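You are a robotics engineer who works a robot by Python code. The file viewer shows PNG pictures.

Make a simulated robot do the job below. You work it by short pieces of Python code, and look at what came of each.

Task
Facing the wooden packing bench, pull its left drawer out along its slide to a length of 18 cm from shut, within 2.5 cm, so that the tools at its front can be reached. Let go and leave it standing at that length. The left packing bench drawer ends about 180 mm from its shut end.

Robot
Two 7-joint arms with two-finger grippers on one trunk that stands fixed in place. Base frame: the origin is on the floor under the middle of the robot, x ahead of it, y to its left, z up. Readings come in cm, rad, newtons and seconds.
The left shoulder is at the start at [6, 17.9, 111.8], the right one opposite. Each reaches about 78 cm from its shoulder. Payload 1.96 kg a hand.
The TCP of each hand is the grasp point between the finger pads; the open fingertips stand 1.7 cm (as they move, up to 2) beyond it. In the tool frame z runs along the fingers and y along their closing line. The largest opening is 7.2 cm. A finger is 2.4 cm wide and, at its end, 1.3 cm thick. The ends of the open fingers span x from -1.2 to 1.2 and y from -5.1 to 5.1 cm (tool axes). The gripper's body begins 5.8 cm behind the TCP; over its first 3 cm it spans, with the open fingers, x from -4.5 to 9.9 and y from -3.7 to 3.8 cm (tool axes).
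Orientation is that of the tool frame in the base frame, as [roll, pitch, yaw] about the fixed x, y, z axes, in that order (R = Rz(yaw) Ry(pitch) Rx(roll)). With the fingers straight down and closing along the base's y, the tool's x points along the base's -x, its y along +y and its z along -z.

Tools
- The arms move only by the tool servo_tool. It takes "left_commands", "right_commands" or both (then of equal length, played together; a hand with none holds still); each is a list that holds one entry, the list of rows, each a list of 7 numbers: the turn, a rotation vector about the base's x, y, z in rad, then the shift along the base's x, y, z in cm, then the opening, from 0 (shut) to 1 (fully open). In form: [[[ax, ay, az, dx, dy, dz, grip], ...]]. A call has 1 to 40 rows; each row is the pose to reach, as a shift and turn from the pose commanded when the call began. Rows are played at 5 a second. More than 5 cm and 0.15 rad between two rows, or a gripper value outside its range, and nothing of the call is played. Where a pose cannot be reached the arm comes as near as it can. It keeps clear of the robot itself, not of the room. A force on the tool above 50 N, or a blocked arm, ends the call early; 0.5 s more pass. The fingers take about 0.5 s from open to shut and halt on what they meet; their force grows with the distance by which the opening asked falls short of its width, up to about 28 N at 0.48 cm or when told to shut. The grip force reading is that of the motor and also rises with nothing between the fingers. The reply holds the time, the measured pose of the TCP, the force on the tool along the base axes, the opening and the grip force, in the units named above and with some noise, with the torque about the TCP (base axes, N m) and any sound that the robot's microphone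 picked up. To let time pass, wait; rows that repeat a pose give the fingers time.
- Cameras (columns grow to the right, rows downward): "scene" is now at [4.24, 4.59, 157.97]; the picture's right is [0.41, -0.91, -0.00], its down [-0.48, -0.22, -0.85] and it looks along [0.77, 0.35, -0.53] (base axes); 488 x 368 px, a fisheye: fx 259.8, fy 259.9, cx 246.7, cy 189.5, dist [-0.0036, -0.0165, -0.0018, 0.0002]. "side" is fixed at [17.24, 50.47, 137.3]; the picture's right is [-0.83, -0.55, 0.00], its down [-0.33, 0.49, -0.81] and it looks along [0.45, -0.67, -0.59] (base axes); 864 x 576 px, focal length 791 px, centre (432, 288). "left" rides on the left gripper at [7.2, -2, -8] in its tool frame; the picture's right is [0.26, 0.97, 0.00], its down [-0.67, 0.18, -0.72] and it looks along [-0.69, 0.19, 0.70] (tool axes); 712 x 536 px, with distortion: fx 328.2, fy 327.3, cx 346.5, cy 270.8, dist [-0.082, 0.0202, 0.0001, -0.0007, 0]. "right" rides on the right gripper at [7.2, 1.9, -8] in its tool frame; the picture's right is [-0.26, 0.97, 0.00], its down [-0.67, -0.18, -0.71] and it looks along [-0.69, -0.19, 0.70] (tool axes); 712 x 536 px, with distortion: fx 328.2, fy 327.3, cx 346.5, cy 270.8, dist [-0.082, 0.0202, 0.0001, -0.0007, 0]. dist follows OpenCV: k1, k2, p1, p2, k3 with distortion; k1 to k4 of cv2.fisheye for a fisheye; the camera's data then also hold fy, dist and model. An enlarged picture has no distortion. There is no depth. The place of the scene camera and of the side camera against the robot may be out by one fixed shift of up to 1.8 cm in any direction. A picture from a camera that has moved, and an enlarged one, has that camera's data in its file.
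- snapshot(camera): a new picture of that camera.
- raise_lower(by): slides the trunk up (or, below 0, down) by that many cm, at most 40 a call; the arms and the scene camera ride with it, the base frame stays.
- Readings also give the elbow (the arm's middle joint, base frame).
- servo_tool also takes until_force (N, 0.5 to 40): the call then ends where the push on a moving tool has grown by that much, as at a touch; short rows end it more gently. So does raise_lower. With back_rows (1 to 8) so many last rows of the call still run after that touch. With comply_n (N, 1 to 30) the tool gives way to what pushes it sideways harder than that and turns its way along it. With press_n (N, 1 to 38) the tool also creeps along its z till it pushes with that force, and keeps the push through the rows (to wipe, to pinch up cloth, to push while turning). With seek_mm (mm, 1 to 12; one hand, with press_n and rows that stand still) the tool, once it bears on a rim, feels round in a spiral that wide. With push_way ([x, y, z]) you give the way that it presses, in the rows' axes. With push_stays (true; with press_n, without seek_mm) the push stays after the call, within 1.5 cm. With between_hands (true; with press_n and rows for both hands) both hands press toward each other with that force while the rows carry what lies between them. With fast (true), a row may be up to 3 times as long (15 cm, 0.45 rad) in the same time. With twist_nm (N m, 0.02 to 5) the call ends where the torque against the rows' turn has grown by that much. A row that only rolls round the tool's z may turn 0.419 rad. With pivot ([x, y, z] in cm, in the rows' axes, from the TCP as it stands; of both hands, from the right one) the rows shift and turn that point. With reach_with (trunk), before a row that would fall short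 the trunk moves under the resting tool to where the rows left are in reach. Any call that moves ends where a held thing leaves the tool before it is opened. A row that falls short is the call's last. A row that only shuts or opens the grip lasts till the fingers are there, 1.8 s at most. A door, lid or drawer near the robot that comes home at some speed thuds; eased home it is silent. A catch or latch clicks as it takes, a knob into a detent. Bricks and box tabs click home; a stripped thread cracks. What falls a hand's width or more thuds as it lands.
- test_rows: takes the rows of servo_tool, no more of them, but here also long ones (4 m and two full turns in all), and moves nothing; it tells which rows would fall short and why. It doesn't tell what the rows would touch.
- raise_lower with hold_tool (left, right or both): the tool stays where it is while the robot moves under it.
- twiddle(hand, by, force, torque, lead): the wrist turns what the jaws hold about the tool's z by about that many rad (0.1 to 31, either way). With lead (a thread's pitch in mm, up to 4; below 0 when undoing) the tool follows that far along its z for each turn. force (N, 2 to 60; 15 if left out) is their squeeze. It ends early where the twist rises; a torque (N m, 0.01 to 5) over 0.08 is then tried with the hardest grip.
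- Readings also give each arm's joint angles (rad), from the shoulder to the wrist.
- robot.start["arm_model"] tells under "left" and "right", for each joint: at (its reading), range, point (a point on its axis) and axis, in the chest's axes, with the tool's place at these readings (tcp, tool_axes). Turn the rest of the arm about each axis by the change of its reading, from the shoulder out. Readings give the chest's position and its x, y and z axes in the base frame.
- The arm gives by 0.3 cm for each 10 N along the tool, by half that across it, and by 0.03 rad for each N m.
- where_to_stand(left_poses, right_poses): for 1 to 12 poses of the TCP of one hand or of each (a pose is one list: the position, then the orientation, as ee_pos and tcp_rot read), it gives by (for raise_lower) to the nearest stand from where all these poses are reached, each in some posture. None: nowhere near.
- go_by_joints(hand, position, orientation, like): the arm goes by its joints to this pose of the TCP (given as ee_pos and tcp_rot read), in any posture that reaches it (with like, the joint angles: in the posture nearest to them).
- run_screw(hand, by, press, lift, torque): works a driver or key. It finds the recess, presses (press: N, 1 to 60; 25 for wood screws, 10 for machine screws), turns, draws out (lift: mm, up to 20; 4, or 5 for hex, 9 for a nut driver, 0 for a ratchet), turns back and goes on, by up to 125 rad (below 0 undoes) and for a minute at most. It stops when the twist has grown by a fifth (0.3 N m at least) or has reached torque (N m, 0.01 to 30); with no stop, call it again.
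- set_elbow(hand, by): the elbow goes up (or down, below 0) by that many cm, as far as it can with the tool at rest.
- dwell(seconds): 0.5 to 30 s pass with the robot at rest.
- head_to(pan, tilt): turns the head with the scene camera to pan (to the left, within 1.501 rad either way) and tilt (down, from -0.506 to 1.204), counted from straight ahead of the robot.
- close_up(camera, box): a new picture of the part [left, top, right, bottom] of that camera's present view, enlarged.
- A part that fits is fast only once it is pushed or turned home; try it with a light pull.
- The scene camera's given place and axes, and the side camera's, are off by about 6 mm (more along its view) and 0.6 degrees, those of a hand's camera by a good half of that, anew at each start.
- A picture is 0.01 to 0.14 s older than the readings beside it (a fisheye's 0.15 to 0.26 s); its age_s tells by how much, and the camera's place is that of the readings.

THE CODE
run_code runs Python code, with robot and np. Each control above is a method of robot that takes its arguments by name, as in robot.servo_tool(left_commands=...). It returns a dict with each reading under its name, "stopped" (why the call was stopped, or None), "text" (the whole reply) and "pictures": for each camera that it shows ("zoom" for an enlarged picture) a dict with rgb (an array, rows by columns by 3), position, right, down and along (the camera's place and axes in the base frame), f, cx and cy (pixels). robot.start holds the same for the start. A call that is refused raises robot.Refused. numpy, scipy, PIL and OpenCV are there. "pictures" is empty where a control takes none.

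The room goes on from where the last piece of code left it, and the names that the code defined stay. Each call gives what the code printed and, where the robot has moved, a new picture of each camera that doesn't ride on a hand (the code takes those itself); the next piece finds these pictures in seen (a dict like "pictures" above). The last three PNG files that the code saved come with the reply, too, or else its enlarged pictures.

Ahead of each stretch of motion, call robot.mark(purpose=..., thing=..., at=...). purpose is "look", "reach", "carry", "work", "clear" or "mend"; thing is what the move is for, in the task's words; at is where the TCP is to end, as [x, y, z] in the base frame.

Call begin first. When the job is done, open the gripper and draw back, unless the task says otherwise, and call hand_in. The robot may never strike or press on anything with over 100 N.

Request:
begin()

```text
The code runs in /workdir/runs/start0.
clock: 0.0
left_ee_pos: [39.37, 23.48, 102.46]
left_tcp_rot: [-3.14, -0.003, -3.141]
left_ft_force: [0.1, 0.9, -0.1]
left_wrist_torque: [0.02, -0.03, -0.02]
left_grip_width: 7.19
left_finger_force: 0.1
left_joint angles: [0.108, 0.134, -0.061, 2.107, 0.01, 0.899, -0.176]
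left_elbow: [13.01, 18.87, 137.98]
right_ee_pos: [42.4, -12.63, 102.6]
right_tcp_rot: [-3.14, 0.001, 3.142]
right_ft_force: [0.0, -0.1, -0.2]
right_wrist_torque: [0.0, 0.01, -0.03]
right_grip_width: 7.17
right_finger_force: 0.1
right_joint angles: [-0.094, 0.225, 0.056, 1.986, -0.017, 0.93, 0.157]
right_elbow: [15.28, -16.68, 137.68]
trunk travel left (down, up): [-66.3, 32.7]
chest position: [0.35, 0.0, 111.75]
chest axes: [[1.0, 0.0, -0.0015], [0.0, 1.0, -0.0003], [0.0015, 0.0003, 1.0]]
head pan, tilt: [0.426, 0.557]
at 0 s; pictures: scene, side
```

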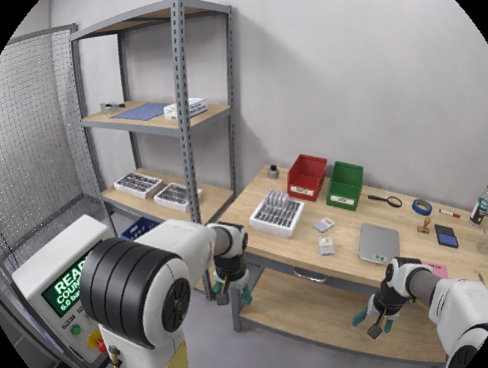

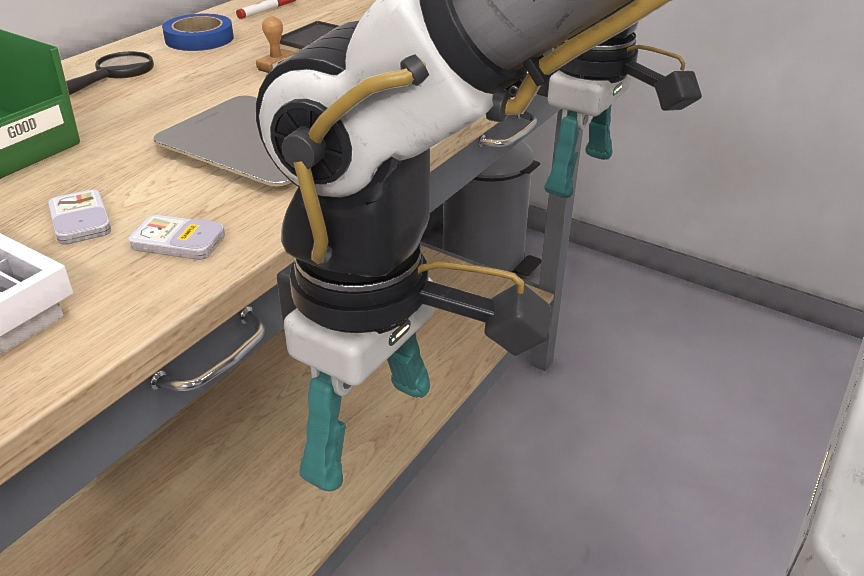

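```python
from PIL import Image
import cv2
print(robot.start.keys())
for k,p in robot.start['pictures'].items():
    print(k,{a:b for a,b in p.items() if a!='rgb'})
print(robot.start['arm_model'])
z1=robot.close_up(camera='scene',box=[260,230,360,305])
print(z1['text'])
z1=z1['pictures']['zoom']
z2=robot.close_up(camera='side',box=[110,270,320,410])['pictures']['zoom']
z3=robot.close_up(camera='scene',box=[200,150,488,368])['pictures']['zoom']
for i,z in enumerate([z1,z2,z3]):
    print({a:b for a,b in z.items() if a!='rgb'}, z['rgb'].shape)
    Image.fromarray(z['rgb']).save(f'z{i}.png')
```

```text
dict_keys(['stopped', 'text', 'clock', 'left_ee_pos', 'left_tcp_rot', 'left_ft_force', 'left_wrist_torque', 'left_grip_width', 'left_finger_force', 'left_joint angles', 'left_elbow', 'right_ee_pos', 'right_tcp_rot', 'right_ft_force', 'right_wrist_torque', 'right_grip_width', 'right_finger_force', 'right_joint angles', 'right_elbow', 'trunk travel left (down, up)', 'chest position', 'chest axes', 'head pan, tilt', 'pictures', 'arm_model'])
scene {'position': array([  4.24,   4.59, 157.97]), 'right': array([ 4.132e-01, -9.106e-01, -4.000e-04]), 'down': array([-0.4827, -0.2187, -0.848 ]), 'along': array([ 0.7722,  0.3506, -0.5299]), 'f': 259.8, 'cx': 246.7, 'cy': 189.5, 'fy': 259.9, 'dist': array([-0.0036, -0.0165, -0.0018,  0.0002]), 'model': 'fisheye', 'age_s': 0.208}
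right {'position': array([ 35.02, -10.5 , 110.38]), 'right': array([ 0.2615,  0.9652, -0.0026]), 'down': array([ 0.6749, -0.1809,  0.7154]), 'along': array([ 0.69  , -0.1888, -0.6987]), 'f': 328.2, 'cx': 346.5, 'cy': 270.8, 'fy': 327.3, 'dist': array([-0.082 ,  0.0202,  0.0001, -0.0007,  0.    ]), 'model': 'radial', 'age_s': 0.044}
left {'position': array([ 32.17,  21.47, 110.47]), 'right': array([-0.2622,  0.9651,  0.0018]), 'down': array([0.6757, 0.1822, 0.7144]), 'along': array([ 0.689 ,  0.1885, -0.6998]), 'f': 328.2, 'cx': 346.5, 'cy': 270.8, 'fy': 327.3, 'dist': array([-0.082 ,  0.0202,  0.0001, -0.0007,  0.    ]), 'model': 'radial', 'age_s': 0.033}
side {'position': array([ 17.24,  50.47, 137.3 ]), 'right': array([-0.8335, -0.5525,  0.    ]), 'down': array([-0.3266,  0.4928, -0.8065]), 'along': array([ 0.4456, -0.6722, -0.5913]), 'f': 791.3, 'cx': 432.0, 'cy': 288.0, 'age_s': 0.029}
{'left': {'at': [0.10804, 0.13491, -0.06144, 2.10714, 0.01065, 0.89937, -0.17558], 'range': [[-2.25147, 2.25147], [-0.31416, 2.70526], [-2.56563, 2.56563], [0.03491, 2.56563], [-2.86234, 2.86234], [-2.00713, 0.95993], [-3.00197, 3.00197]], 'point': [[5.85, 17.83, -9.95], [5.83, 17.82, 0.05], [6.91, 17.94, 8.08], [12.78, 18.79, 26.35], [22.63, 20.5, 22.84], [39.07, 23.41, 9.63], [39.08, 23.42, 2.63]], 'axis': [[-0.0015, -0.0003, 1.0], [-0.1078, 0.9942, 0.0001], [-0.1322, -0.0142, -0.9911], [-0.1682, 0.9857, 0.0083], [-0.7722, -0.137, 0.6205], [-0.1747, 0.9846, -0.0001], [-0.002, -0.0003, 1.0]], 'slides': [False, False, False, False, False, False, False], 'tcp': [39.11, 23.42, -9.17], 'tool_axes': [[-1.0, -0.0001, -0.002], [-0.0001, 1.0, 0.0003], [0.002, 0.0003, -1.0]]}, 'right': {'at': [-0.09338, 0.22427, 0.05515, 1.98653, -0.01658, 0.93026, 0.15673], 'range': [[-2.25147, 2.25147], [-0.31416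, 2.70526], [-2.56563, 2.56563], [0.03491, 2.56563], [-2.86234, 2.86234], [-2.00713, 0.95993], [-3.00197, 3.00197]], 'point': [[5.85, -17.88, -9.96], [5.83, -17.89, 0.04], [7.62, -17.72, 7.94], [15.11, -16.83, 25.61], [25.1, -15.31, 22.41], [41.99, -12.64, 9.73], [42.0, -12.65, 2.73]], 'axis': [[0.0015, 0.0003, -1.0], [-0.0933, 0.9956, 0.0001], [0.22, 0.0205, 0.9753], [-0.1467, 0.9891, 0.0123], [0.7934, 0.1251, -0.5957], [-0.1565, 0.9877, -0.0011], [0.0024, -0.0007, -1.0]], 'slides': [False, False, False, False, False, False, False], 'tcp': [42.03, -12.66, -9.07], 'tool_axes': [[-1.0, -0.0004, -0.0024], [-0.0004, 1.0, -0.0007], [0.0024, -0.0007, -1.0]]}}
4.14 times; it has an f, cx and cy of its own
{'position': array([  4.24,   4.59, 157.97]), 'right': array([ 4.132e-01, -9.106e-01, -4.000e-04]), 'down': array([-0.4827, -0.2187, -0.848 ]), 'along': array([ 0.7722,  0.3506, -0.5299]), 'f': 1075.1, 'cx': -55.6, 'cy': -117.7, 'age_s': 0.208} (488, 488, 3)
{'position': array([ 17.24,  50.47, 137.3 ]), 'right': array([-0.8335, -0.5525,  0.    ]), 'down': array([-0.3266,  0.4928, -0.8065]), 'along': array([ 0.4456, -0.6722, -0.5913]), 'f': 3255.5, 'cx': 1324.8, 'cy': 74.1, 'age_s': 0.029} (576, 864, 3)
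{'position': array([  4.24,   4.59, 157.97]), 'right': array([ 4.132e-01, -9.106e-01, -4.000e-04]), 'down': array([-0.4827, -0.2187, -0.848 ]), 'along': array([ 0.7722,  0.3506, -0.5299]), 'f': 205.5, 'cx': 47.1, 'cy': 47.1, 'age_s': 0.208} (488, 488, 3)
at 0 s; pictures: z0.png, z1.png, z2.png
```

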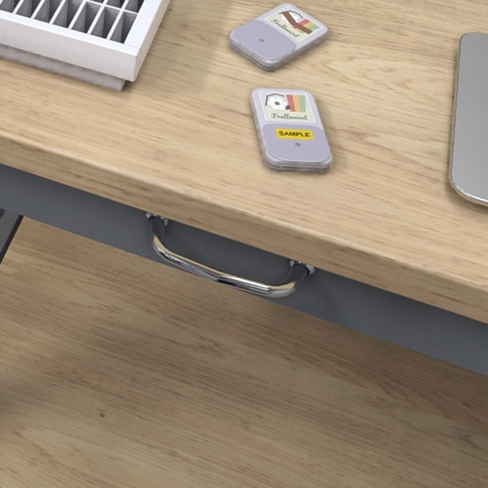

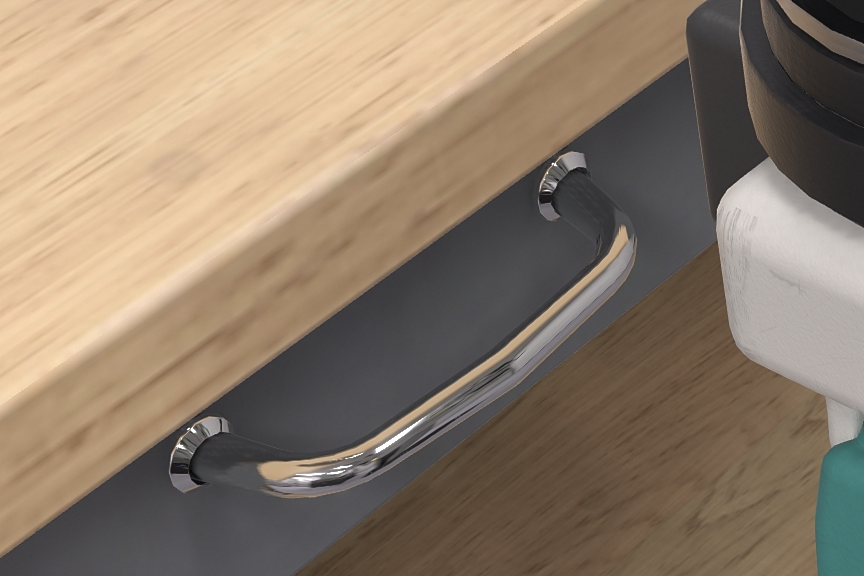

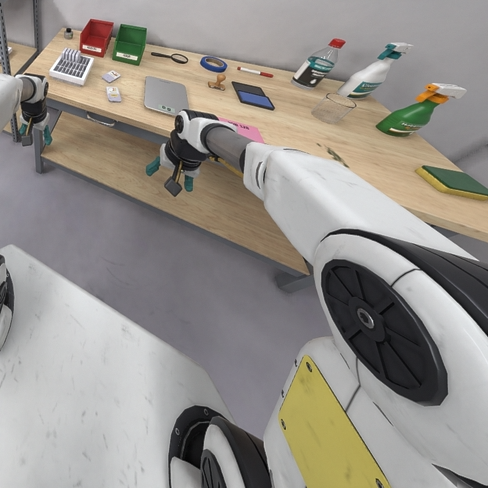

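```python
def ray(p,uv):
    u,v=uv
    fy=p.get('fy',p['f'])
    K=np.array([[p['f'],0,p['cx']],[0,fy,p['cy']],[0,0,1]])
    pt=np.array([[[u,v]]],float)
    m=p.get('model')
    if m=='fisheye': x,y=cv2.fisheye.undistortPoints(pt,K,np.array(p['dist']))[0,0]
    elif m=='radial': x,y=cv2.undistortPoints(pt,K,np.array(p['dist']))[0,0]
    else: x,y=(u-p['cx'])/p['f'],(v-p['cy'])/fy
    d=x*np.array(p['right'])+y*np.array(p['down'])+np.array(p['along'])
    return np.array(p['position'],float),d/np.linalg.norm(d)
def tri(*obs):
    A=np.zeros((3,3));b=np.zeros(3);R=[]
    for p,uv in obs:
        o,d=ray(p,uv);M=np.eye(3)-np.outer(d,d);A+=M;b+=M@o;R.append((o,M))
    X=np.linalg.solve(A,b)
    return X,[round(float(np.linalg.norm(M@(X-o))),2) for o,M in R]
np.set_printoptions(precision=3,suppress=True)
print(tri((z1,(157,215)),(z2,(203,455))))
print(tri((z1,(302,264)),(z2,(563,186))))
print(tri((z1,(220,277)),(z2,(505,368))))
L=robot.snapshot(camera='left')['pictures']['left']
Rr=robot.snapshot(camera='right')['pictures']['right']
Image.fromarray(L['rgb']).save('l.png');Image.fromarray(Rr['rgb']).save('r.png')
```

```text
(array([74.866, 14.91 , 79.508]), [0.65, 0.65])
(array([74.773,  1.841, 79.681]), [0.75, 0.75])
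(array([70.754,  8.143, 79.372]), [0.8, 0.8])
at 0 s; pictures: l.png, r.png
```

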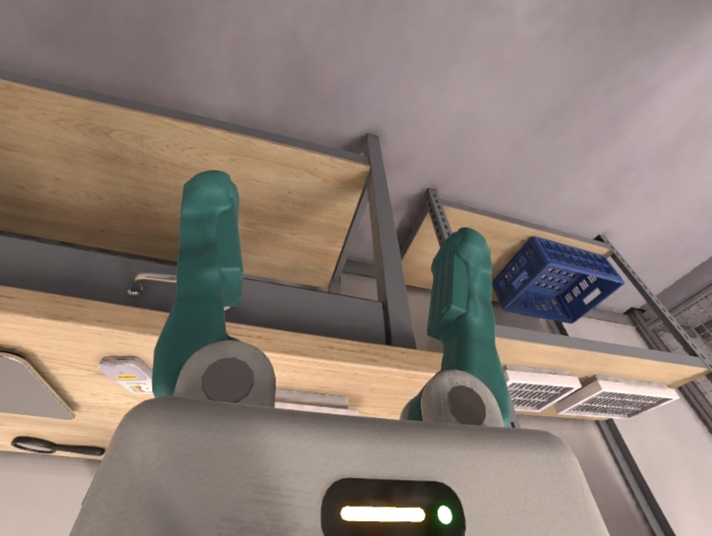

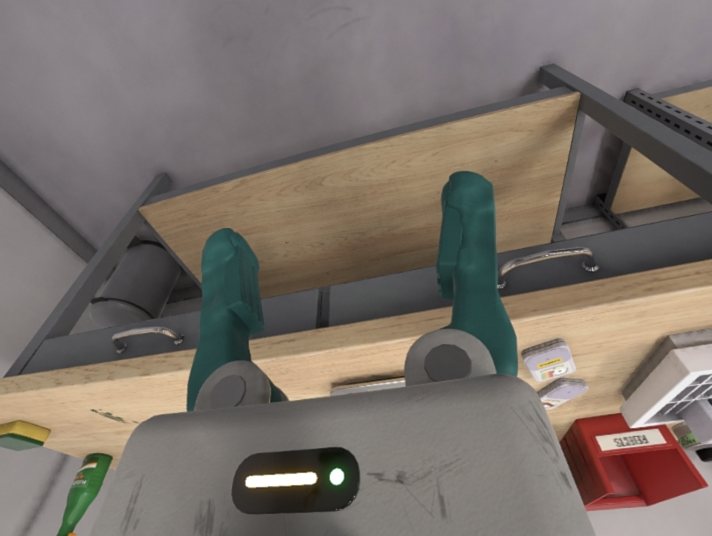

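```python
zr=robot.close_up(camera='right',box=[480,215,620,320])['pictures']['zoom']
zl=robot.close_up(camera='left',box=[100,240,220,330])['pictures']['zoom']
for n,z in (('zr',zr),('zl',zl)):
    print({a:b for a,b in z.items() if a!='rgb'}, z['rgb'].shape)
    Image.fromarray(z['rgb']).save(n+'.png')
```

```text
{'position': array([ 35.02, -10.5 , 110.38]), 'right': array([ 0.262,  0.965, -0.003]), 'down': array([ 0.675, -0.181,  0.715]), 'along': array([ 0.69 , -0.189, -0.699]), 'f': 1517.2, 'cx': -626.3, 'cy': 285.6, 'age_s': 0.044} (539, 712, 3)
{'position': array([ 32.17,  21.47, 110.47]), 'right': array([-0.262,  0.965,  0.002]), 'down': array([0.676, 0.182, 0.714]), 'along': array([ 0.689,  0.189, -0.7  ]), 'f': 1802.0, 'cx': 1414.4, 'cy': 187.6, 'age_s': 0.033} (539, 712, 3)
at 0 s; pictures: zr.png, zl.png
```

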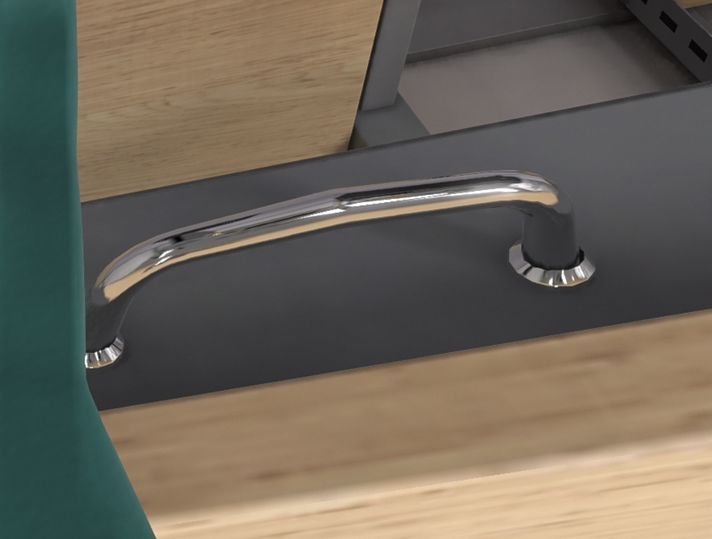

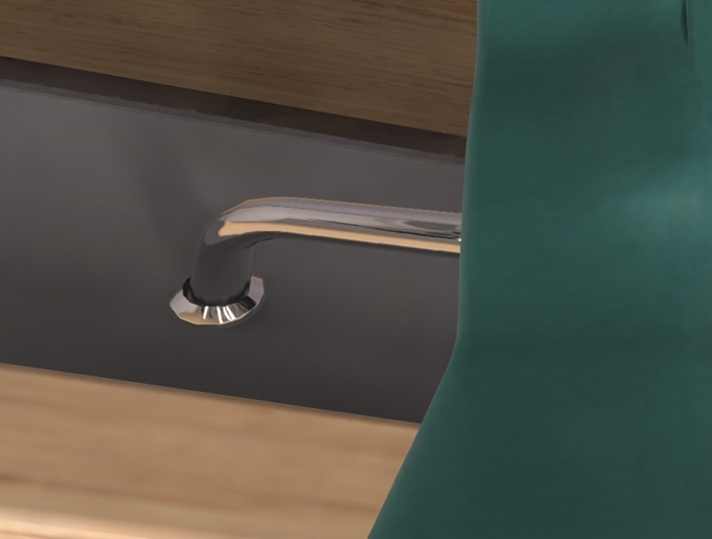

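```python
print('R foot hands',tri((zr,(95,345)),(zl,(217,297))))
print('R foot hands+side',tri((zr,(95,345)),(zl,(217,297)),(z2,(563,186))))
print('R foot all',tri((zr,(95,345)),(zl,(217,297)),(z2,(563,186)),(z1,(302,264))))
print('L foot',tri((zr,(553,262)),(z2,(203,455))),tri((zr,(553,262)),(z2,(203,455)),(z1,(157,215))))
print('mid',tri((zr,(340,207)),(z2,(505,368))),tri((zr,(340,207)),(z2,(505,368)),(z1,(220,277))),tri((zr,(340,207)),(zl,(465,232))))
def onp(p,uv,ax,val):
    o,d=ray(p,uv);t=(val-o[ax])/d[ax];return o+t*d
# edge lines: planes
def plane(p,a,b):
    o,d1=ray(p,a);_,d2=ray(p,b);n=np.cross(d1,d2);n/=np.linalg.norm(n);return n,n@o
def line(P,Q,y=8):
    d=np.cross(P[0],Q[0]);d/=np.linalg.norm(d)
    X=np.linalg.solve(np.array([P[0],Q[0],[0,1,0]]),[P[1],Q[1],y]);return X,d
# lower edge of the top
for nm,p,a,b in (('zr',zr,(100,410),(711,309)),('zl',zl,(0,363),(420,424)),('z2',z2,(0,556),(688,58)),('z1',z1,(0,163),(487,323))):
    for h in (82,84,86):
        A=onp(p,a,2,h);B=onp(p,b,2,h)
        print(nm,h,A,B,np.degrees(np.arctan((B[0]-A[0])/(B[1]-A[1]))))
```

```text
R foot hands (array([73.086,  1.371, 80.342]), [0.3, 0.3])
R foot hands+side (array([74.653,  1.478, 79.653]), [0.79, 0.69, 0.95])
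R foot all (array([74.34 ,  1.601, 79.722]), [0.6, 0.7, 1.12, 0.47])
L foot (array([75.261, 14.805, 78.93 ]), [0.78, 0.78]) (array([75.047, 14.831, 78.881]), [0.61, 0.97, 0.37])
mid (array([70.964,  8.187, 79.168]), [0.78, 0.78]) (array([70.674,  8.141, 79.072]), [0.52, 1.06, 0.55]) (array([69.201,  7.53 , 80.103]), [0.3, 0.3])
zr 82 [73.545  0.936 82.   ] [73.311 16.613 82.   ] -0.8548931158729047
zr 84 [70.83  0.13 84.  ] [70.612 14.703 84.   ] -0.8548931158729611
zr 86 [68.115 -0.676 86.   ] [67.914 12.792 86.   ] -0.8548931158729053
zl 82 [75.464 -3.376 82.   ] [75.425  6.455 82.   ] -0.225710265536378
zl 84 [72.422 -1.631 84.   ] [72.386  7.51  84.   ] -0.22571026553645882
zl 86 [69.381  0.114 86.   ] [69.348  8.565 86.   ] -0.2257102655363602
z2 82 [74.544 21.336 82.   ] [74.7   -2.876 82.   ] -0.36906943969638756
z2 84 [72.472 22.389 84.   ] [72.622 -0.947 84.   ] -0.36906943969640865
z2 86 [70.399 23.443 86.   ] [70.544  0.982 86.   ] -0.3690694396963954
z1 82 [71.738 29.505 82.   ] [ 72.002 -12.602  82.   ] -0.3586724868549452
z1 84 [69.961 28.849 84.   ] [ 70.218 -12.149  84.   ] -0.35867248685493835
z1 86 [68.184 28.193 86.   ] [ 68.434 -11.697  86.   ] -0.3586724868549107
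at 0 s; pictures: none, as the robot has not moved
```

```python
from scipy.spatial.transform import Rotation as Ro
print(line(plane(zl,(0,363),(420,424)),plane(z1,(0,163),(487,323))))
print(line(plane(zr,(100,410),(711,309)),plane(z1,(0,163),(487,323))))
def Rt(tilt,s):
    z=np.array([np.cos(tilt),0,-np.sin(tilt)]);x=np.array([0,s,0.]);return np.column_stack([x,np.cross(z,x),z])
st=robot.start
p0=np.array(st['left_ee_pos']);R0=Ro.from_euler('xyz',st['left_tcp_rot'])
for t in (0,10,20,30):
  for s in (1,-1):
    R=Ro.from_matrix(Rt(np.radians(t),s));e=list(R.as_euler('xyz'))
    w=robot.where_to_stand(left_poses=[[70.5,8,79.5]+e,[52,8,79.5]+e,[45,8,81]+e])
    rv=list((R*R0.inv()).as_rotvec())
    tr=robot.test_rows(left_commands=[[rv+list(np.array(q)-p0)+[.5] for q in ([62,8,82],[70.5,8,79.5],[52,8,79.5],[45,8,82])]])
    print(t,s,np.linalg.norm(rv).round(2),w['text'],'|',tr['text'])
```

```text
(array([66.834,  8.   , 87.658]), array([ 0.01 , -1.   , -0.004]))
(array([68.923,  8.   , 85.313]), array([-0.01 , -1.   ,  0.018]))
0 1 2.1 by: -20.0 | left hand would fall short: row 3, 4 (row 3: the arm would meet the robot's body; short by 9.8 cm and 0.0 rad; another posture of the arm reaches the last pose; with reach_with the robot looks for a place from which the rows are in reach)
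0 -1 2.09 by: -20.0 | every row is in reach
10 1 2.0 by: -20.0 | every row is in reach
10 -1 2.0 by: -20.0 | every row is in reach
20 1 1.91 by: -20.0 | every row is in reach
20 -1 1.91 by: -20.0 | every row is in reach
30 1 1.83 by: -20.0 | every row is in reach
30 -1 1.82 by: -20.0 | every row is in reach
at 0 s; pictures: scene, side
```

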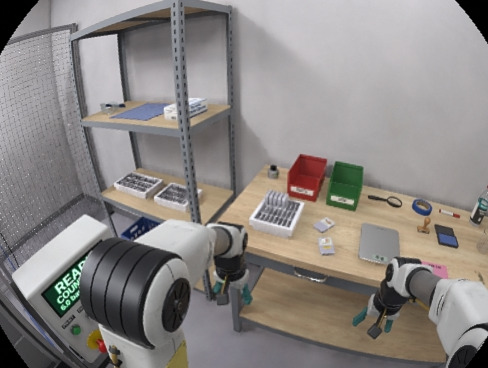

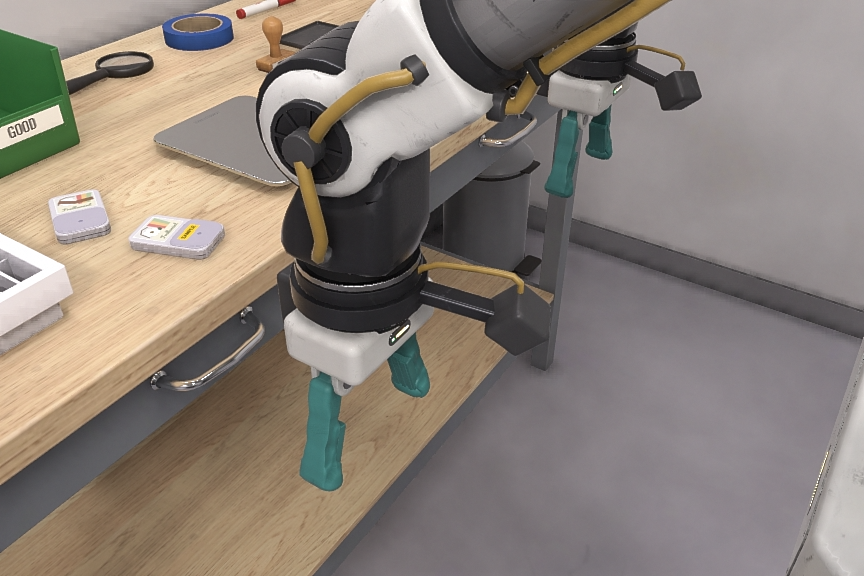

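```python
tilt=np.radians(18);RG=Ro.from_matrix(Rt(tilt,-1));zt=RG.as_matrix()[:,2]
H=np.array([70.1,7.9,79.5])
pre=H-7.5*zt
rv=(RG*R0.inv()).as_rotvec()
ctrl=pre-9*zt
def ss(t): t=np.clip(t,0,1);return t*t*(3-2*t)
N=22;rows=[]
for i in range(1,N+1):
    s=ss(i/N);p=(1-s)**2*p0+2*s*(1-s)*ctrl+s*s*pre
    rows.append([float(v) for v in list(rv*s)+list(p-p0)+[1-0.45*s]])
d=np.diff(np.array([[0]*7]+rows),axis=0);print(np.linalg.norm(d[:,:3],axis=1).max(),np.linalg.norm(d[:,3:6],axis=1).max())
tr=robot.test_rows(left_commands=[rows+[list(rv)+list(np.array(q)-p0)+[.5] for q in ([71,8,79],[52,8,79.5],[44,8,82.5])]]);print(tr['text'])
if 'every row' in tr['text']:
    robot.mark(purpose='reach',thing='left drawer handle of the packing bench',at=[float(v) for v in pre])
    r=robot.servo_tool(left_commands=[rows]);print(r['text'])
    L1=robot.snapshot(camera='left')['pictures']['left'];Image.fromarray(L1['rgb']).save('l1.png')
```

```text
0.13081080206980253 2.727894480316139
every row is in reach
clock: 5.3
left_ee_pos: [62.96, 7.95, 81.8]
left_tcp_rot: [-1.888, 0.005, -1.571]
left_ft_force: [-0.2, 0.4, 0.9]
left_wrist_torque: [0.03, -0.01, 0.05]
left_grip_width: 3.87
left_finger_force: 0.1
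left_joint angles: [0.642, 1.899, 1.133, 1.536, -0.241, -0.972, 0.3]
left_elbow: [28.06, 30.19, 101.65]
right_ee_pos: [42.42, -12.65, 102.62]
right_tcp_rot: [-3.14, -0.001, 3.142]
right_ft_force: [0.6, -0.6, -0.1]
right_wrist_torque: [0.01, -0.03, 0.0]
right_grip_width: 7.17
right_finger_force: 0.1
right_joint angles: [-0.094, 0.223, 0.056, 1.988, -0.017, 0.929, 0.157]
right_elbow: [15.28, -16.68, 137.68]
left joints allow a turn about the tool's z of: [5.585, -0.698]
trunk travel left (down, up): [-66.3, 32.7]
chest position: [0.29, -0.02, 111.8]
chest axes: [[1.0, 0.0, -0.0021], [0.0, 1.0, -0.0002], [0.0021, 0.0002, 1.0]]
head pan, tilt: [0.426, 0.557]
at 5 s; pictures: scene, side, l1.png
```

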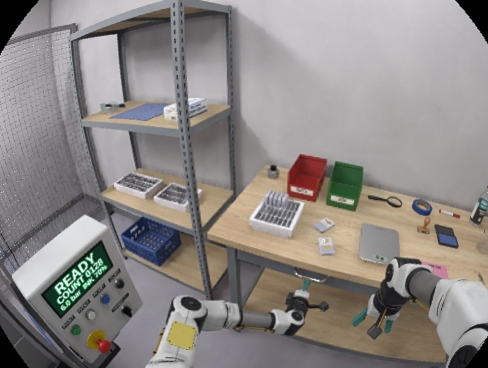

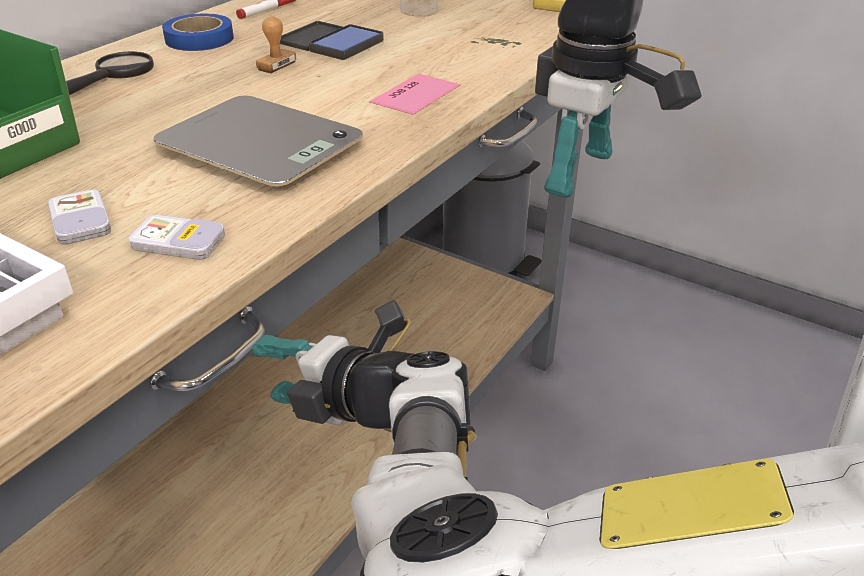

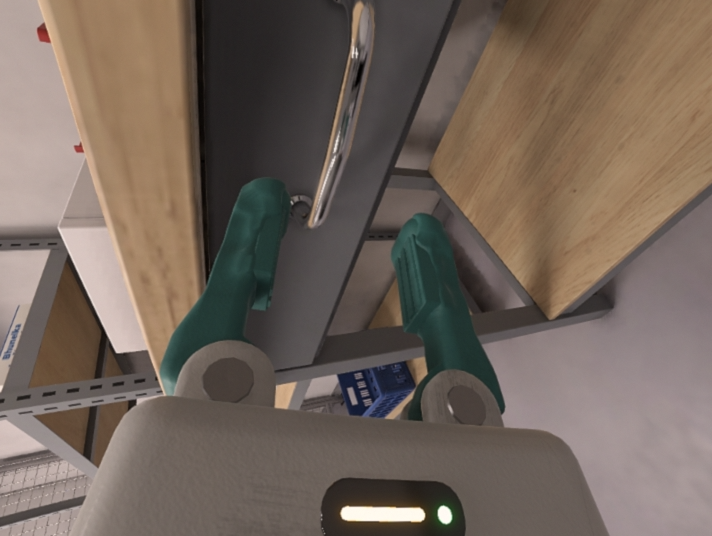

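```python
def proj(p,X):
    v=np.array(X,float)-p['position'];c=np.array([v@p['right'],v@p['down'],v@p['along']])
    K=np.array([[p['f'],0,p['cx']],[0,p.get('fy',p['f']),p['cy']],[0,0,1]]);m=p.get('model')
    if m=='fisheye': return cv2.fisheye.projectPoints(c.reshape(1,1,3),np.zeros(3),np.zeros(3),K,np.array(p['dist']))[0].ravel()
    return cv2.projectPoints(c.reshape(1,1,3),np.zeros(3),np.zeros(3),K,np.array(p['dist']) if m else None)[0].ravel()
za=robot.close_up(camera='left',box=[180,0,500,240])['pictures']['zoom']
zb=robot.close_up(camera='side',box=[330,80,600,260])['pictures']['zoom']
zc=robot.close_up(camera='left',box=[220,280,400,415])['pictures']['zoom']
S1=seen['side'];C1=seen['scene']
print(za['position'],proj(za,H),proj(za,[74.3,14.6,79.5]))
for n,z in (('za',za),('zb',zb),('zc',zc)): Image.fromarray(z['rgb']).save(n+'.png')
```

```text
[56.03  0.62 86.22] [373.381 358.432] [285.488 475.192]
at 5 s; pictures: za.png, zb.png, zc.png
```

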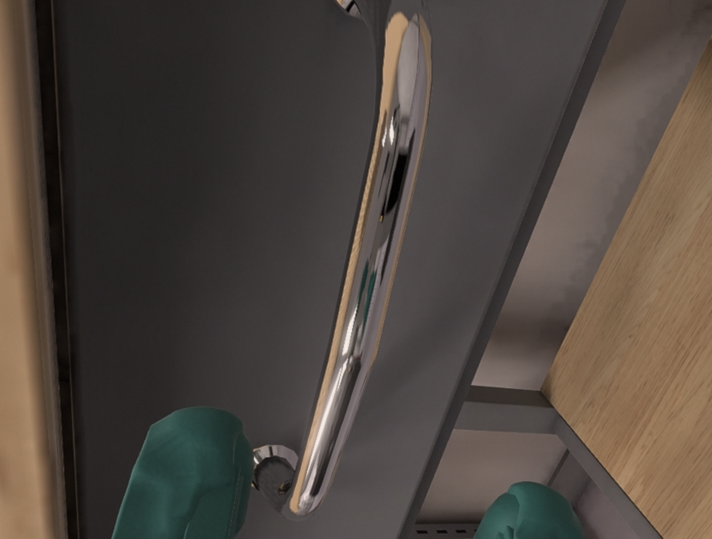

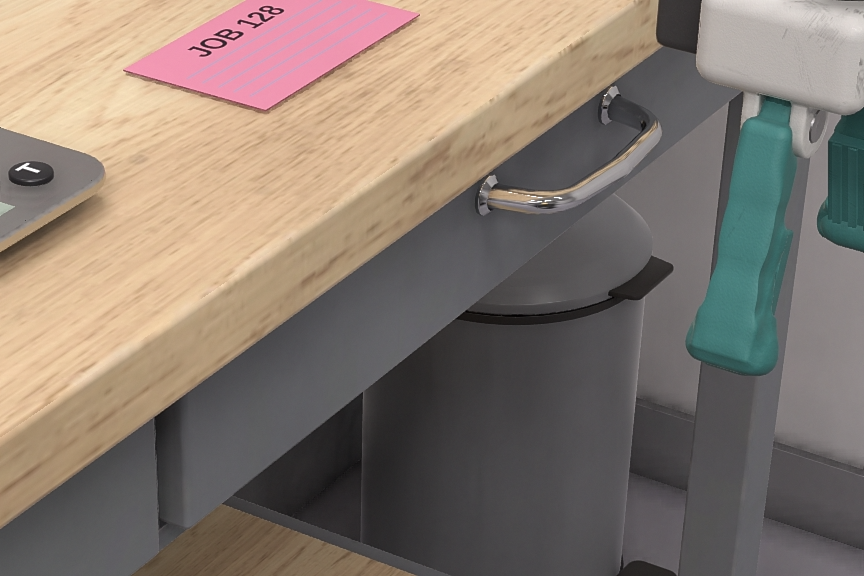

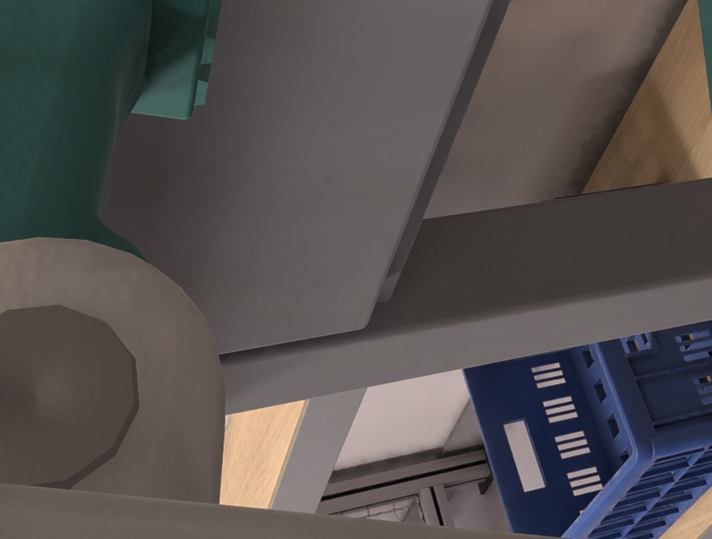

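```python
m=(za,(353,358));f=(za,(274,471))
for o in ((zr,(340,207)),(z2,(505,368)),(z1,(220,277)),(zl,(465,232))): print('mid',tri(m,o))
print('mid all',tri(m,(zr,(340,207)),(z2,(505,368)),(z1,(220,277)),(zl,(465,232))))
for o in ((zr,(553,262)),(z2,(203,455)),(z1,(157,215))): print('foot',tri(f,o))
for p,uv in ((z2,(203,455)),(z2,(563,186)),(zb,(488,195)),(zb,(609,105))): print(onp(p,uv,2,80.6))
print(onp(Rr,(591,267),2,79.6),onp(Rr,(179,340),2,79.6),onp(Rr,(121,349),2,79.6))
print('edge',line(plane(za,(22,0),(52,538)),plane(z1,(0,163),(487,323))),line(plane(L1,(179,0),(200,285)),plane(z1,(0,163),(487,323))))
```

```text
mid (array([67.72 ,  6.762, 81.052]), [0.06, 0.06])
mid (array([71.188,  8.354, 79.763]), [0.23, 0.23])
mid (array([69.316,  7.808, 80.167]), [0.28, 0.28])
mid (array([69.381,  7.558, 80.336]), [0.01, 0.01])
mid all (array([70.163,  7.942, 79.706]), [0.26, 0.65, 1.15, 0.56, 0.65])
foot (array([72.082, 12.979, 80.621]), [0.18, 0.18])
foot (array([75.28 , 15.034, 79.769]), [0.18, 0.18])
foot (array([74.049, 14.57 , 79.81 ]), [0.3, 0.3])
[74.679 15.395 80.6  ]
[74.892  2.293 80.6  ]
[ 75.442 -52.17   80.6  ]
[ 75.608 -65.331  80.6  ]
[73.44  14.036 79.6  ] [ 74.708 -52.04   79.6  ] [ 74.811 -65.283  79.6  ]
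edge (array([67.774,  8.   , 86.603]), array([ 0.027, -0.999, -0.023])) (array([67.682,  8.   , 86.705]), array([ 0.002, -1.   ,  0.005]))
at 5 s; pictures: none, as the robot has not moved
```

```python
G=np.array([69.9,7.9,80.05]);dv=G-pre
N=8
rows=[[0,0,0]+[float(v) for v in dv*ss(i/N)]+[float(0.55-0.1*ss(i/N))] for i in range(1,N+1)]
robot.mark(purpose='reach',thing='left drawer handle of the packing bench',at=[float(v) for v in G])
r=robot.servo_tool(left_commands=[rows],until_force=6);print(r['stopped']);print('\n'.join(l for l in r['text'].split('\n') if not l.startswith('right')))
L2=robot.snapshot(camera='left')['pictures']['left'];Image.fromarray(L2['rgb']).save('l2.png')
zs=robot.close_up(camera='side',box=[110,270,320,410])['pictures']['zoom'];Image.fromarray(zs['rgb']).save('zs.png')
print(proj(L2,r['left_ee_pos']))
```

```text
None
clock: 8.7
left_ee_pos: [69.88, 7.86, 79.94]
left_tcp_rot: [-1.888, 0.001, -1.572]
left_ft_force: [0.0, 0.0, -0.2]
left_wrist_torque: [-0.01, -0.01, 0.01]
left_grip_width: 3.28
left_finger_force: 0.0
left_joint angles: [0.412, 1.932, 1.201, 1.086, -0.232, -0.74, 0.375]
left_elbow: [30.14, 24.88, 101.23]
left joints allow a turn about the tool's z of: [5.411, -0.349]
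trunk travel left (down, up): [-66.3, 32.7]
chest position: [0.32, -0.04, 111.8]
chest axes: [[1.0, 0.0, -0.0023], [0.0, 1.0, -0.0001], [0.0023, 0.0001, 1.0]]
head pan, tilt: [0.426, 0.557]
[348.482 256.762]
at 9 s; pictures: scene, side, l2.png, zs.png
```

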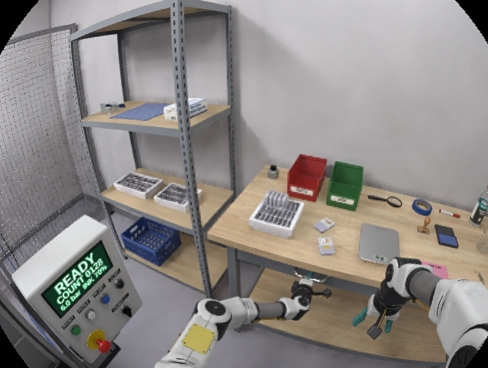

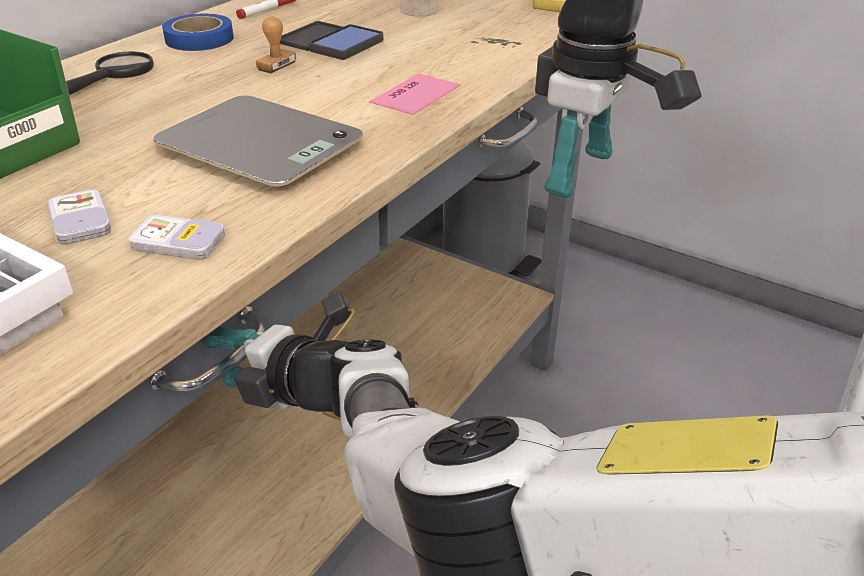

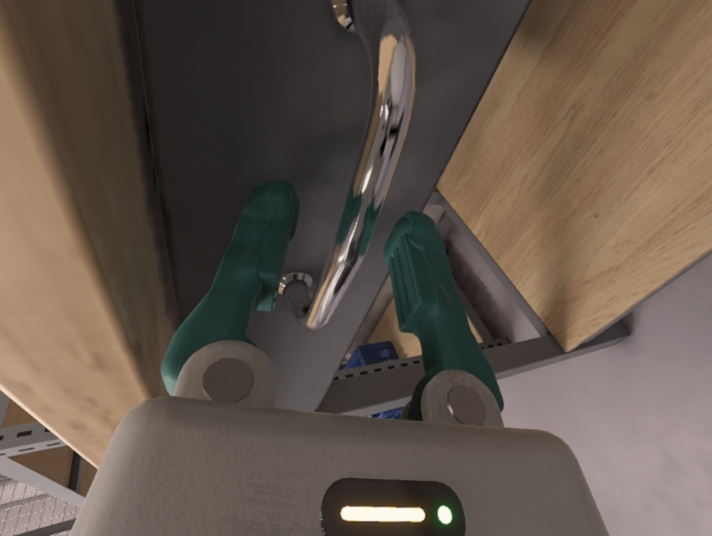

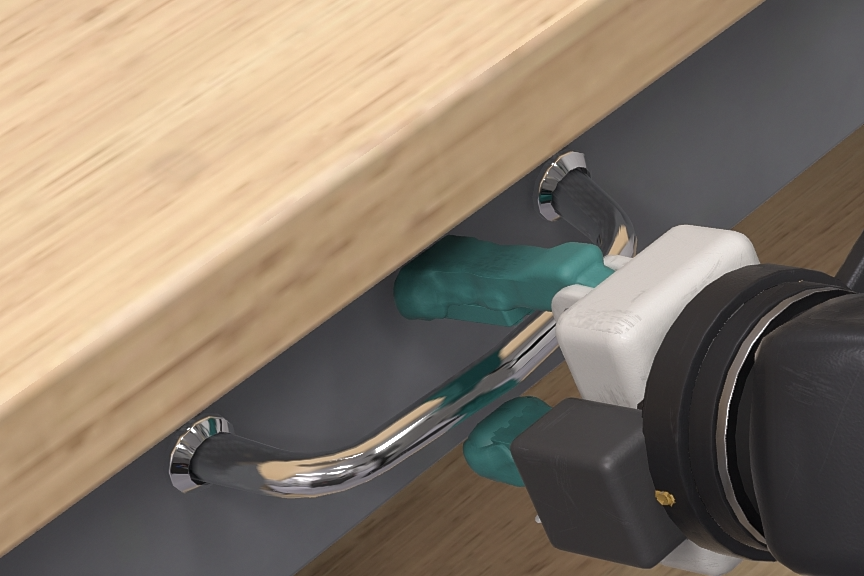

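```python
print(tri(m,(L2,(347,258))),tri(f,(L2,(296,288))))
def show(r): print(r['stopped']);print('\n'.join(l for l in r['text'].split('\n') if not l.startswith(('right','chest','head','trunk'))))
robot.mark(purpose='reach',thing='left drawer handle of the packing bench',at=[float(v) for v in G])
r=robot.servo_tool(left_commands=[[[0,0,0,0,0,0,0]]]);show(r)
g0=np.array(r['left_ee_pos'])
L3=robot.snapshot(camera='left')['pictures']['left'];Image.fromarray(L3['rgb']).save('l3.png')
print(robot.test_rows(left_commands=[[[0,0,0,-18.2,-0.1,0,0],[0,0,0,-26,0,2.6,1]]])['text'])
```

```text
(array([69.676,  7.706, 80.154]), [0.04, 0.04]) (array([73.458, 13.801, 80.132]), [0.09, 0.09])
None
clock: 10.3
left_ee_pos: [69.77, 7.8, 79.91]
left_tcp_rot: [-1.892, 0.003, -1.571]
left_ft_force: [1.3, -0.8, -4.3]
left_mean force: [0.57, -0.21, -0.43]
left_wrist_torque: [0.04, -0.03, -0.02]
left_grip_width: 0.49
left_finger_force: 26.7
left_joint angles: [0.421, 1.93, 1.197, 1.1, -0.229, -0.744, 0.37]
left_elbow: [30.3, 25.02, 101.24]
left joints allow a turn about the tool's z of: [5.411, -0.349]
every row is in reach
at 10 s; pictures: scene, side, l3.png
```

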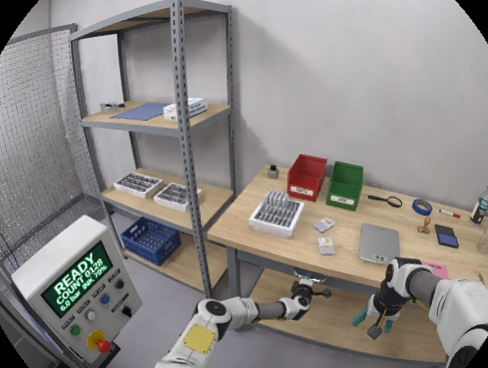

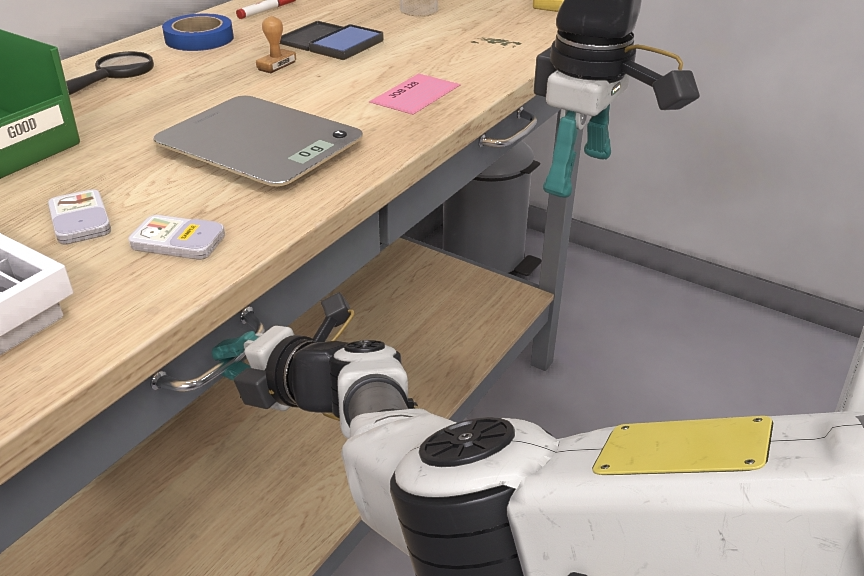

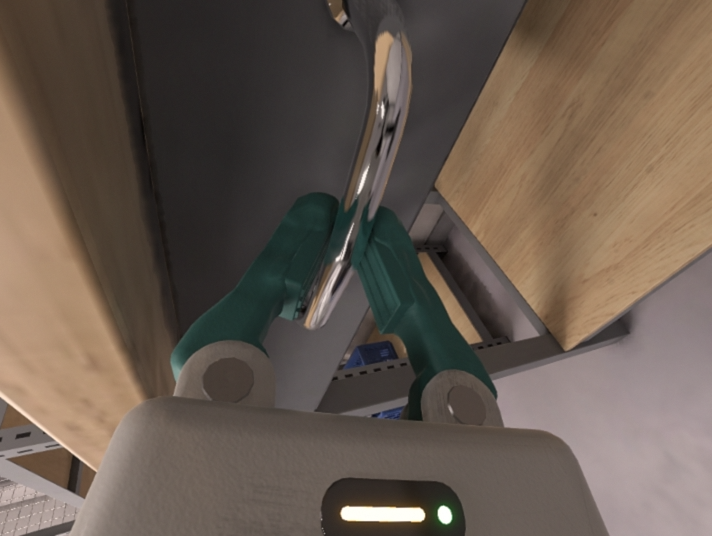

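```python
dv=np.array([-18.1,-0.1,0]);N=22
rows=[[0,0,0]+[float(v) for v in dv*ss(i/N)]+[0] for i in range(1,N+1)]
robot.mark(purpose='work',thing='left drawer of the packing bench',at=[float(v) for v in G+dv])
r=robot.servo_tool(left_commands=[rows],comply_n=10);show(r)
g1=np.array(r['left_ee_pos']);print(g1-g0)
L4=robot.snapshot(camera='left')['pictures']['left'];Image.fromarray(L4['rgb']).save('l4.png')
zs2=robot.close_up(camera='side',box=[250,320,460,460])['pictures']['zoom'];Image.fromarray(zs2['rgb']).save('zs2.png')
```

```text
None
clock: 15.1
left_ee_pos: [51.82, 7.86, 79.83]
left_tcp_rot: [-1.886, 0.003, -1.572]
left_ft_force: [3.6, 1.1, -9.3]
left_wrist_torque: [-0.07, 0.07, -0.04]
left_grip_width: 0.49
left_finger_force: 26.7
left_joint angles: [0.815, 1.901, 0.916, 1.922, -0.387, -1.25, 0.374]
left_elbow: [24.91, 33.96, 101.22]
left joints allow a turn about the tool's z of: [5.411, -1.222]
[-17.95   0.06  -0.08]
at 15 s; pictures: scene, side, l4.png, zs2.png
```

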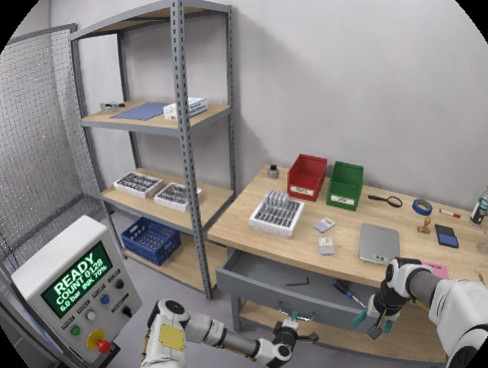

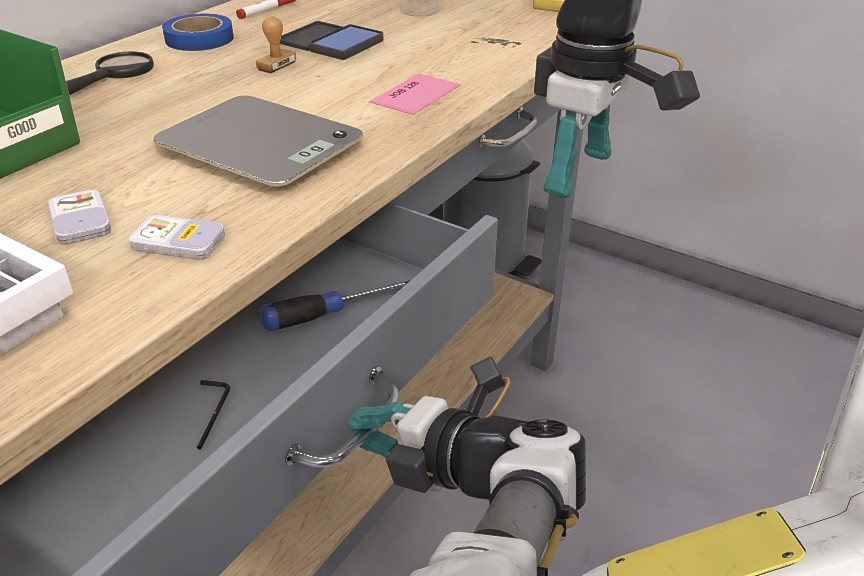

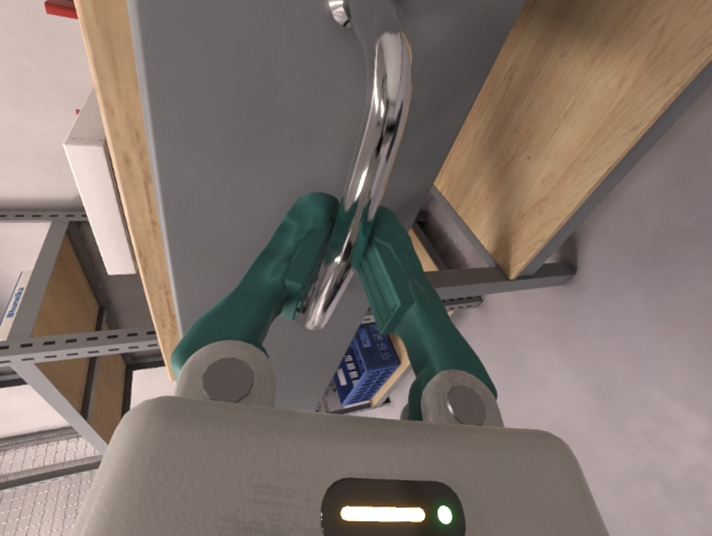

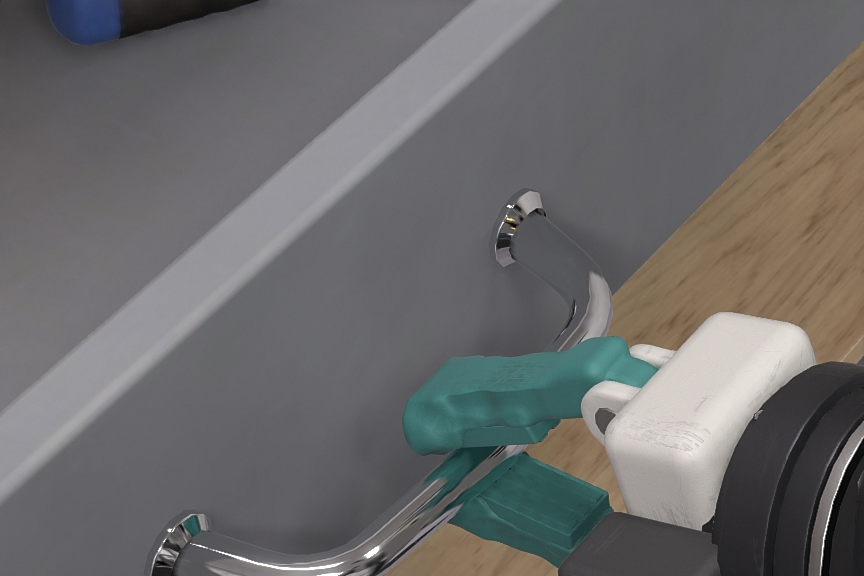

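```python
print(onp(zs2,(520,227),2,80.6)-onp(z2,(563,186),2,80.6),onp(zs2,(180,553),2,80.6)-onp(z2,(203,455),2,80.6))
C=seen['scene']
for uv in ((142,295),(112,232),(120,335),(100,360)):
    print(uv,[onp(C,uv,2,h).round(0) for h in (90,100,110,120)])
print(proj(C,r['left_elbow']))
for dv in ([-8,0,2.6],[-9,0,5],[-10,0,8]): print(robot.test_rows(left_commands=[[[0,0,0]+dv+[1]]])['text'])
z=robot.close_up(camera='scene',box=[60,240,230,368])['pictures']['zoom'];Image.fromarray(z['rgb']).save('pan.png')
```

```text
[-18.622  -0.096   0.   ] [-18.502  -0.097   0.   ]
(142, 295) [array([31., 54., 90.]), array([ 27.,  47., 100.]), array([ 23.,  39., 110.]), array([ 19.,  32., 120.])]
(112, 232) [array([49., 88., 90.]), array([ 42.,  75., 100.]), array([ 36.,  63., 110.]), array([ 29.,  51., 120.])]
(120, 335) [array([15., 50., 90.]), array([ 14.,  43., 100.]), array([ 12.,  37., 110.]), array([ 11.,  30., 120.])]
(100, 360) [array([ 5., 50., 90.]), array([  5.,  43., 100.]), array([  5.,  37., 110.]), array([  5.,  30., 120.])]
[172.174 319.608]
every row is in reach
every row is in reach
every row is in reach
at 15 s; pictures: scene, side, pan.png
```

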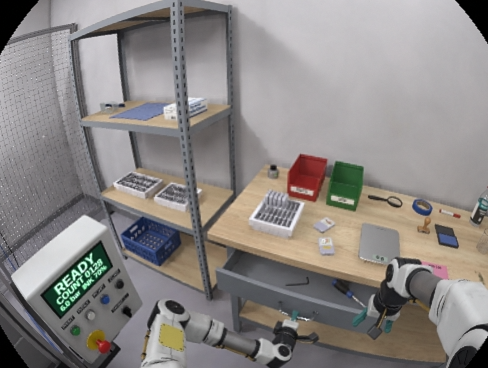

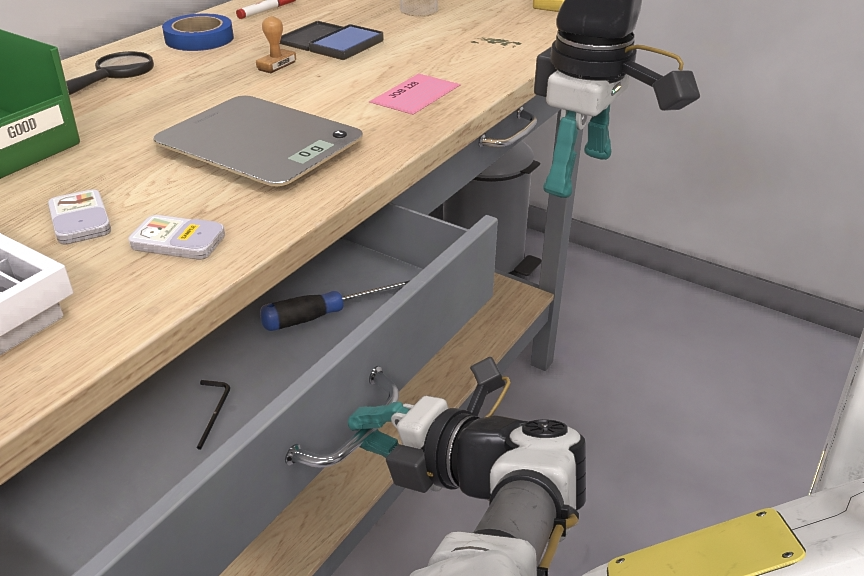

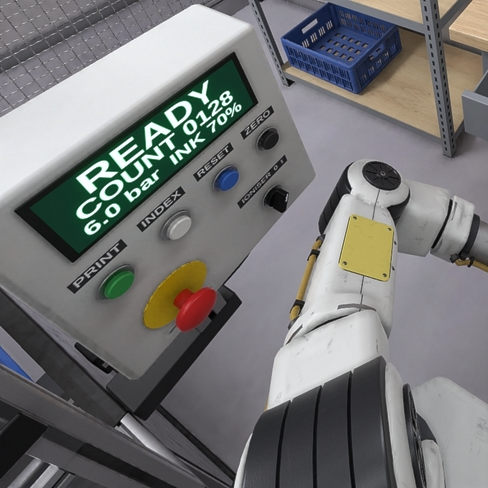

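```python
dv=np.array([-9,-3.5,3.0]);N=10
rows=[[0,0,0,0,0,0,0.5]]
for i in range(1,N+1):
    s=float(ss(i/N));rows.append([0,0,0,float(dv[0]*s),float(dv[1]*s**1.5),float(dv[2]*s),0.5+0.5*s])
tr=robot.test_rows(left_commands=[rows]);print(tr['text'])
if 'every row' in tr['text']:
    robot.mark(purpose='clear',thing='left drawer of the packing bench',at=[float(v) for v in g1+dv])
    r=robot.servo_tool(left_commands=[rows]);show(r)
    zs3=robot.close_up(camera='side',box=[250,320,460,460])['pictures']['zoom'];Image.fromarray(zs3['rgb']).save('zs3.png')
    L5=robot.snapshot(camera='left')['pictures']['left'];Image.fromarray(L5['rgb']).save('l5.png')
```

```text
every row is in reach
None
clock: 19.1
left_ee_pos: [42.67, 4.35, 83.1]
left_tcp_rot: [-1.879, 0.007, -1.573]
left_ft_force: [-0.7, -0.3, 0.3]
left_wrist_torque: [0.0, 0.0, 0.03]
left_grip_width: 7.18
left_finger_force: 0.0
left_joint angles: [0.806, 1.932, 0.841, 2.21, -0.433, -1.564, 0.3]
left_elbow: [24.57, 33.61, 100.12]
left joints allow a turn about the tool's z of: [5.061, -1.571]
at 19 s; pictures: scene, side, zs3.png, l5.png
```

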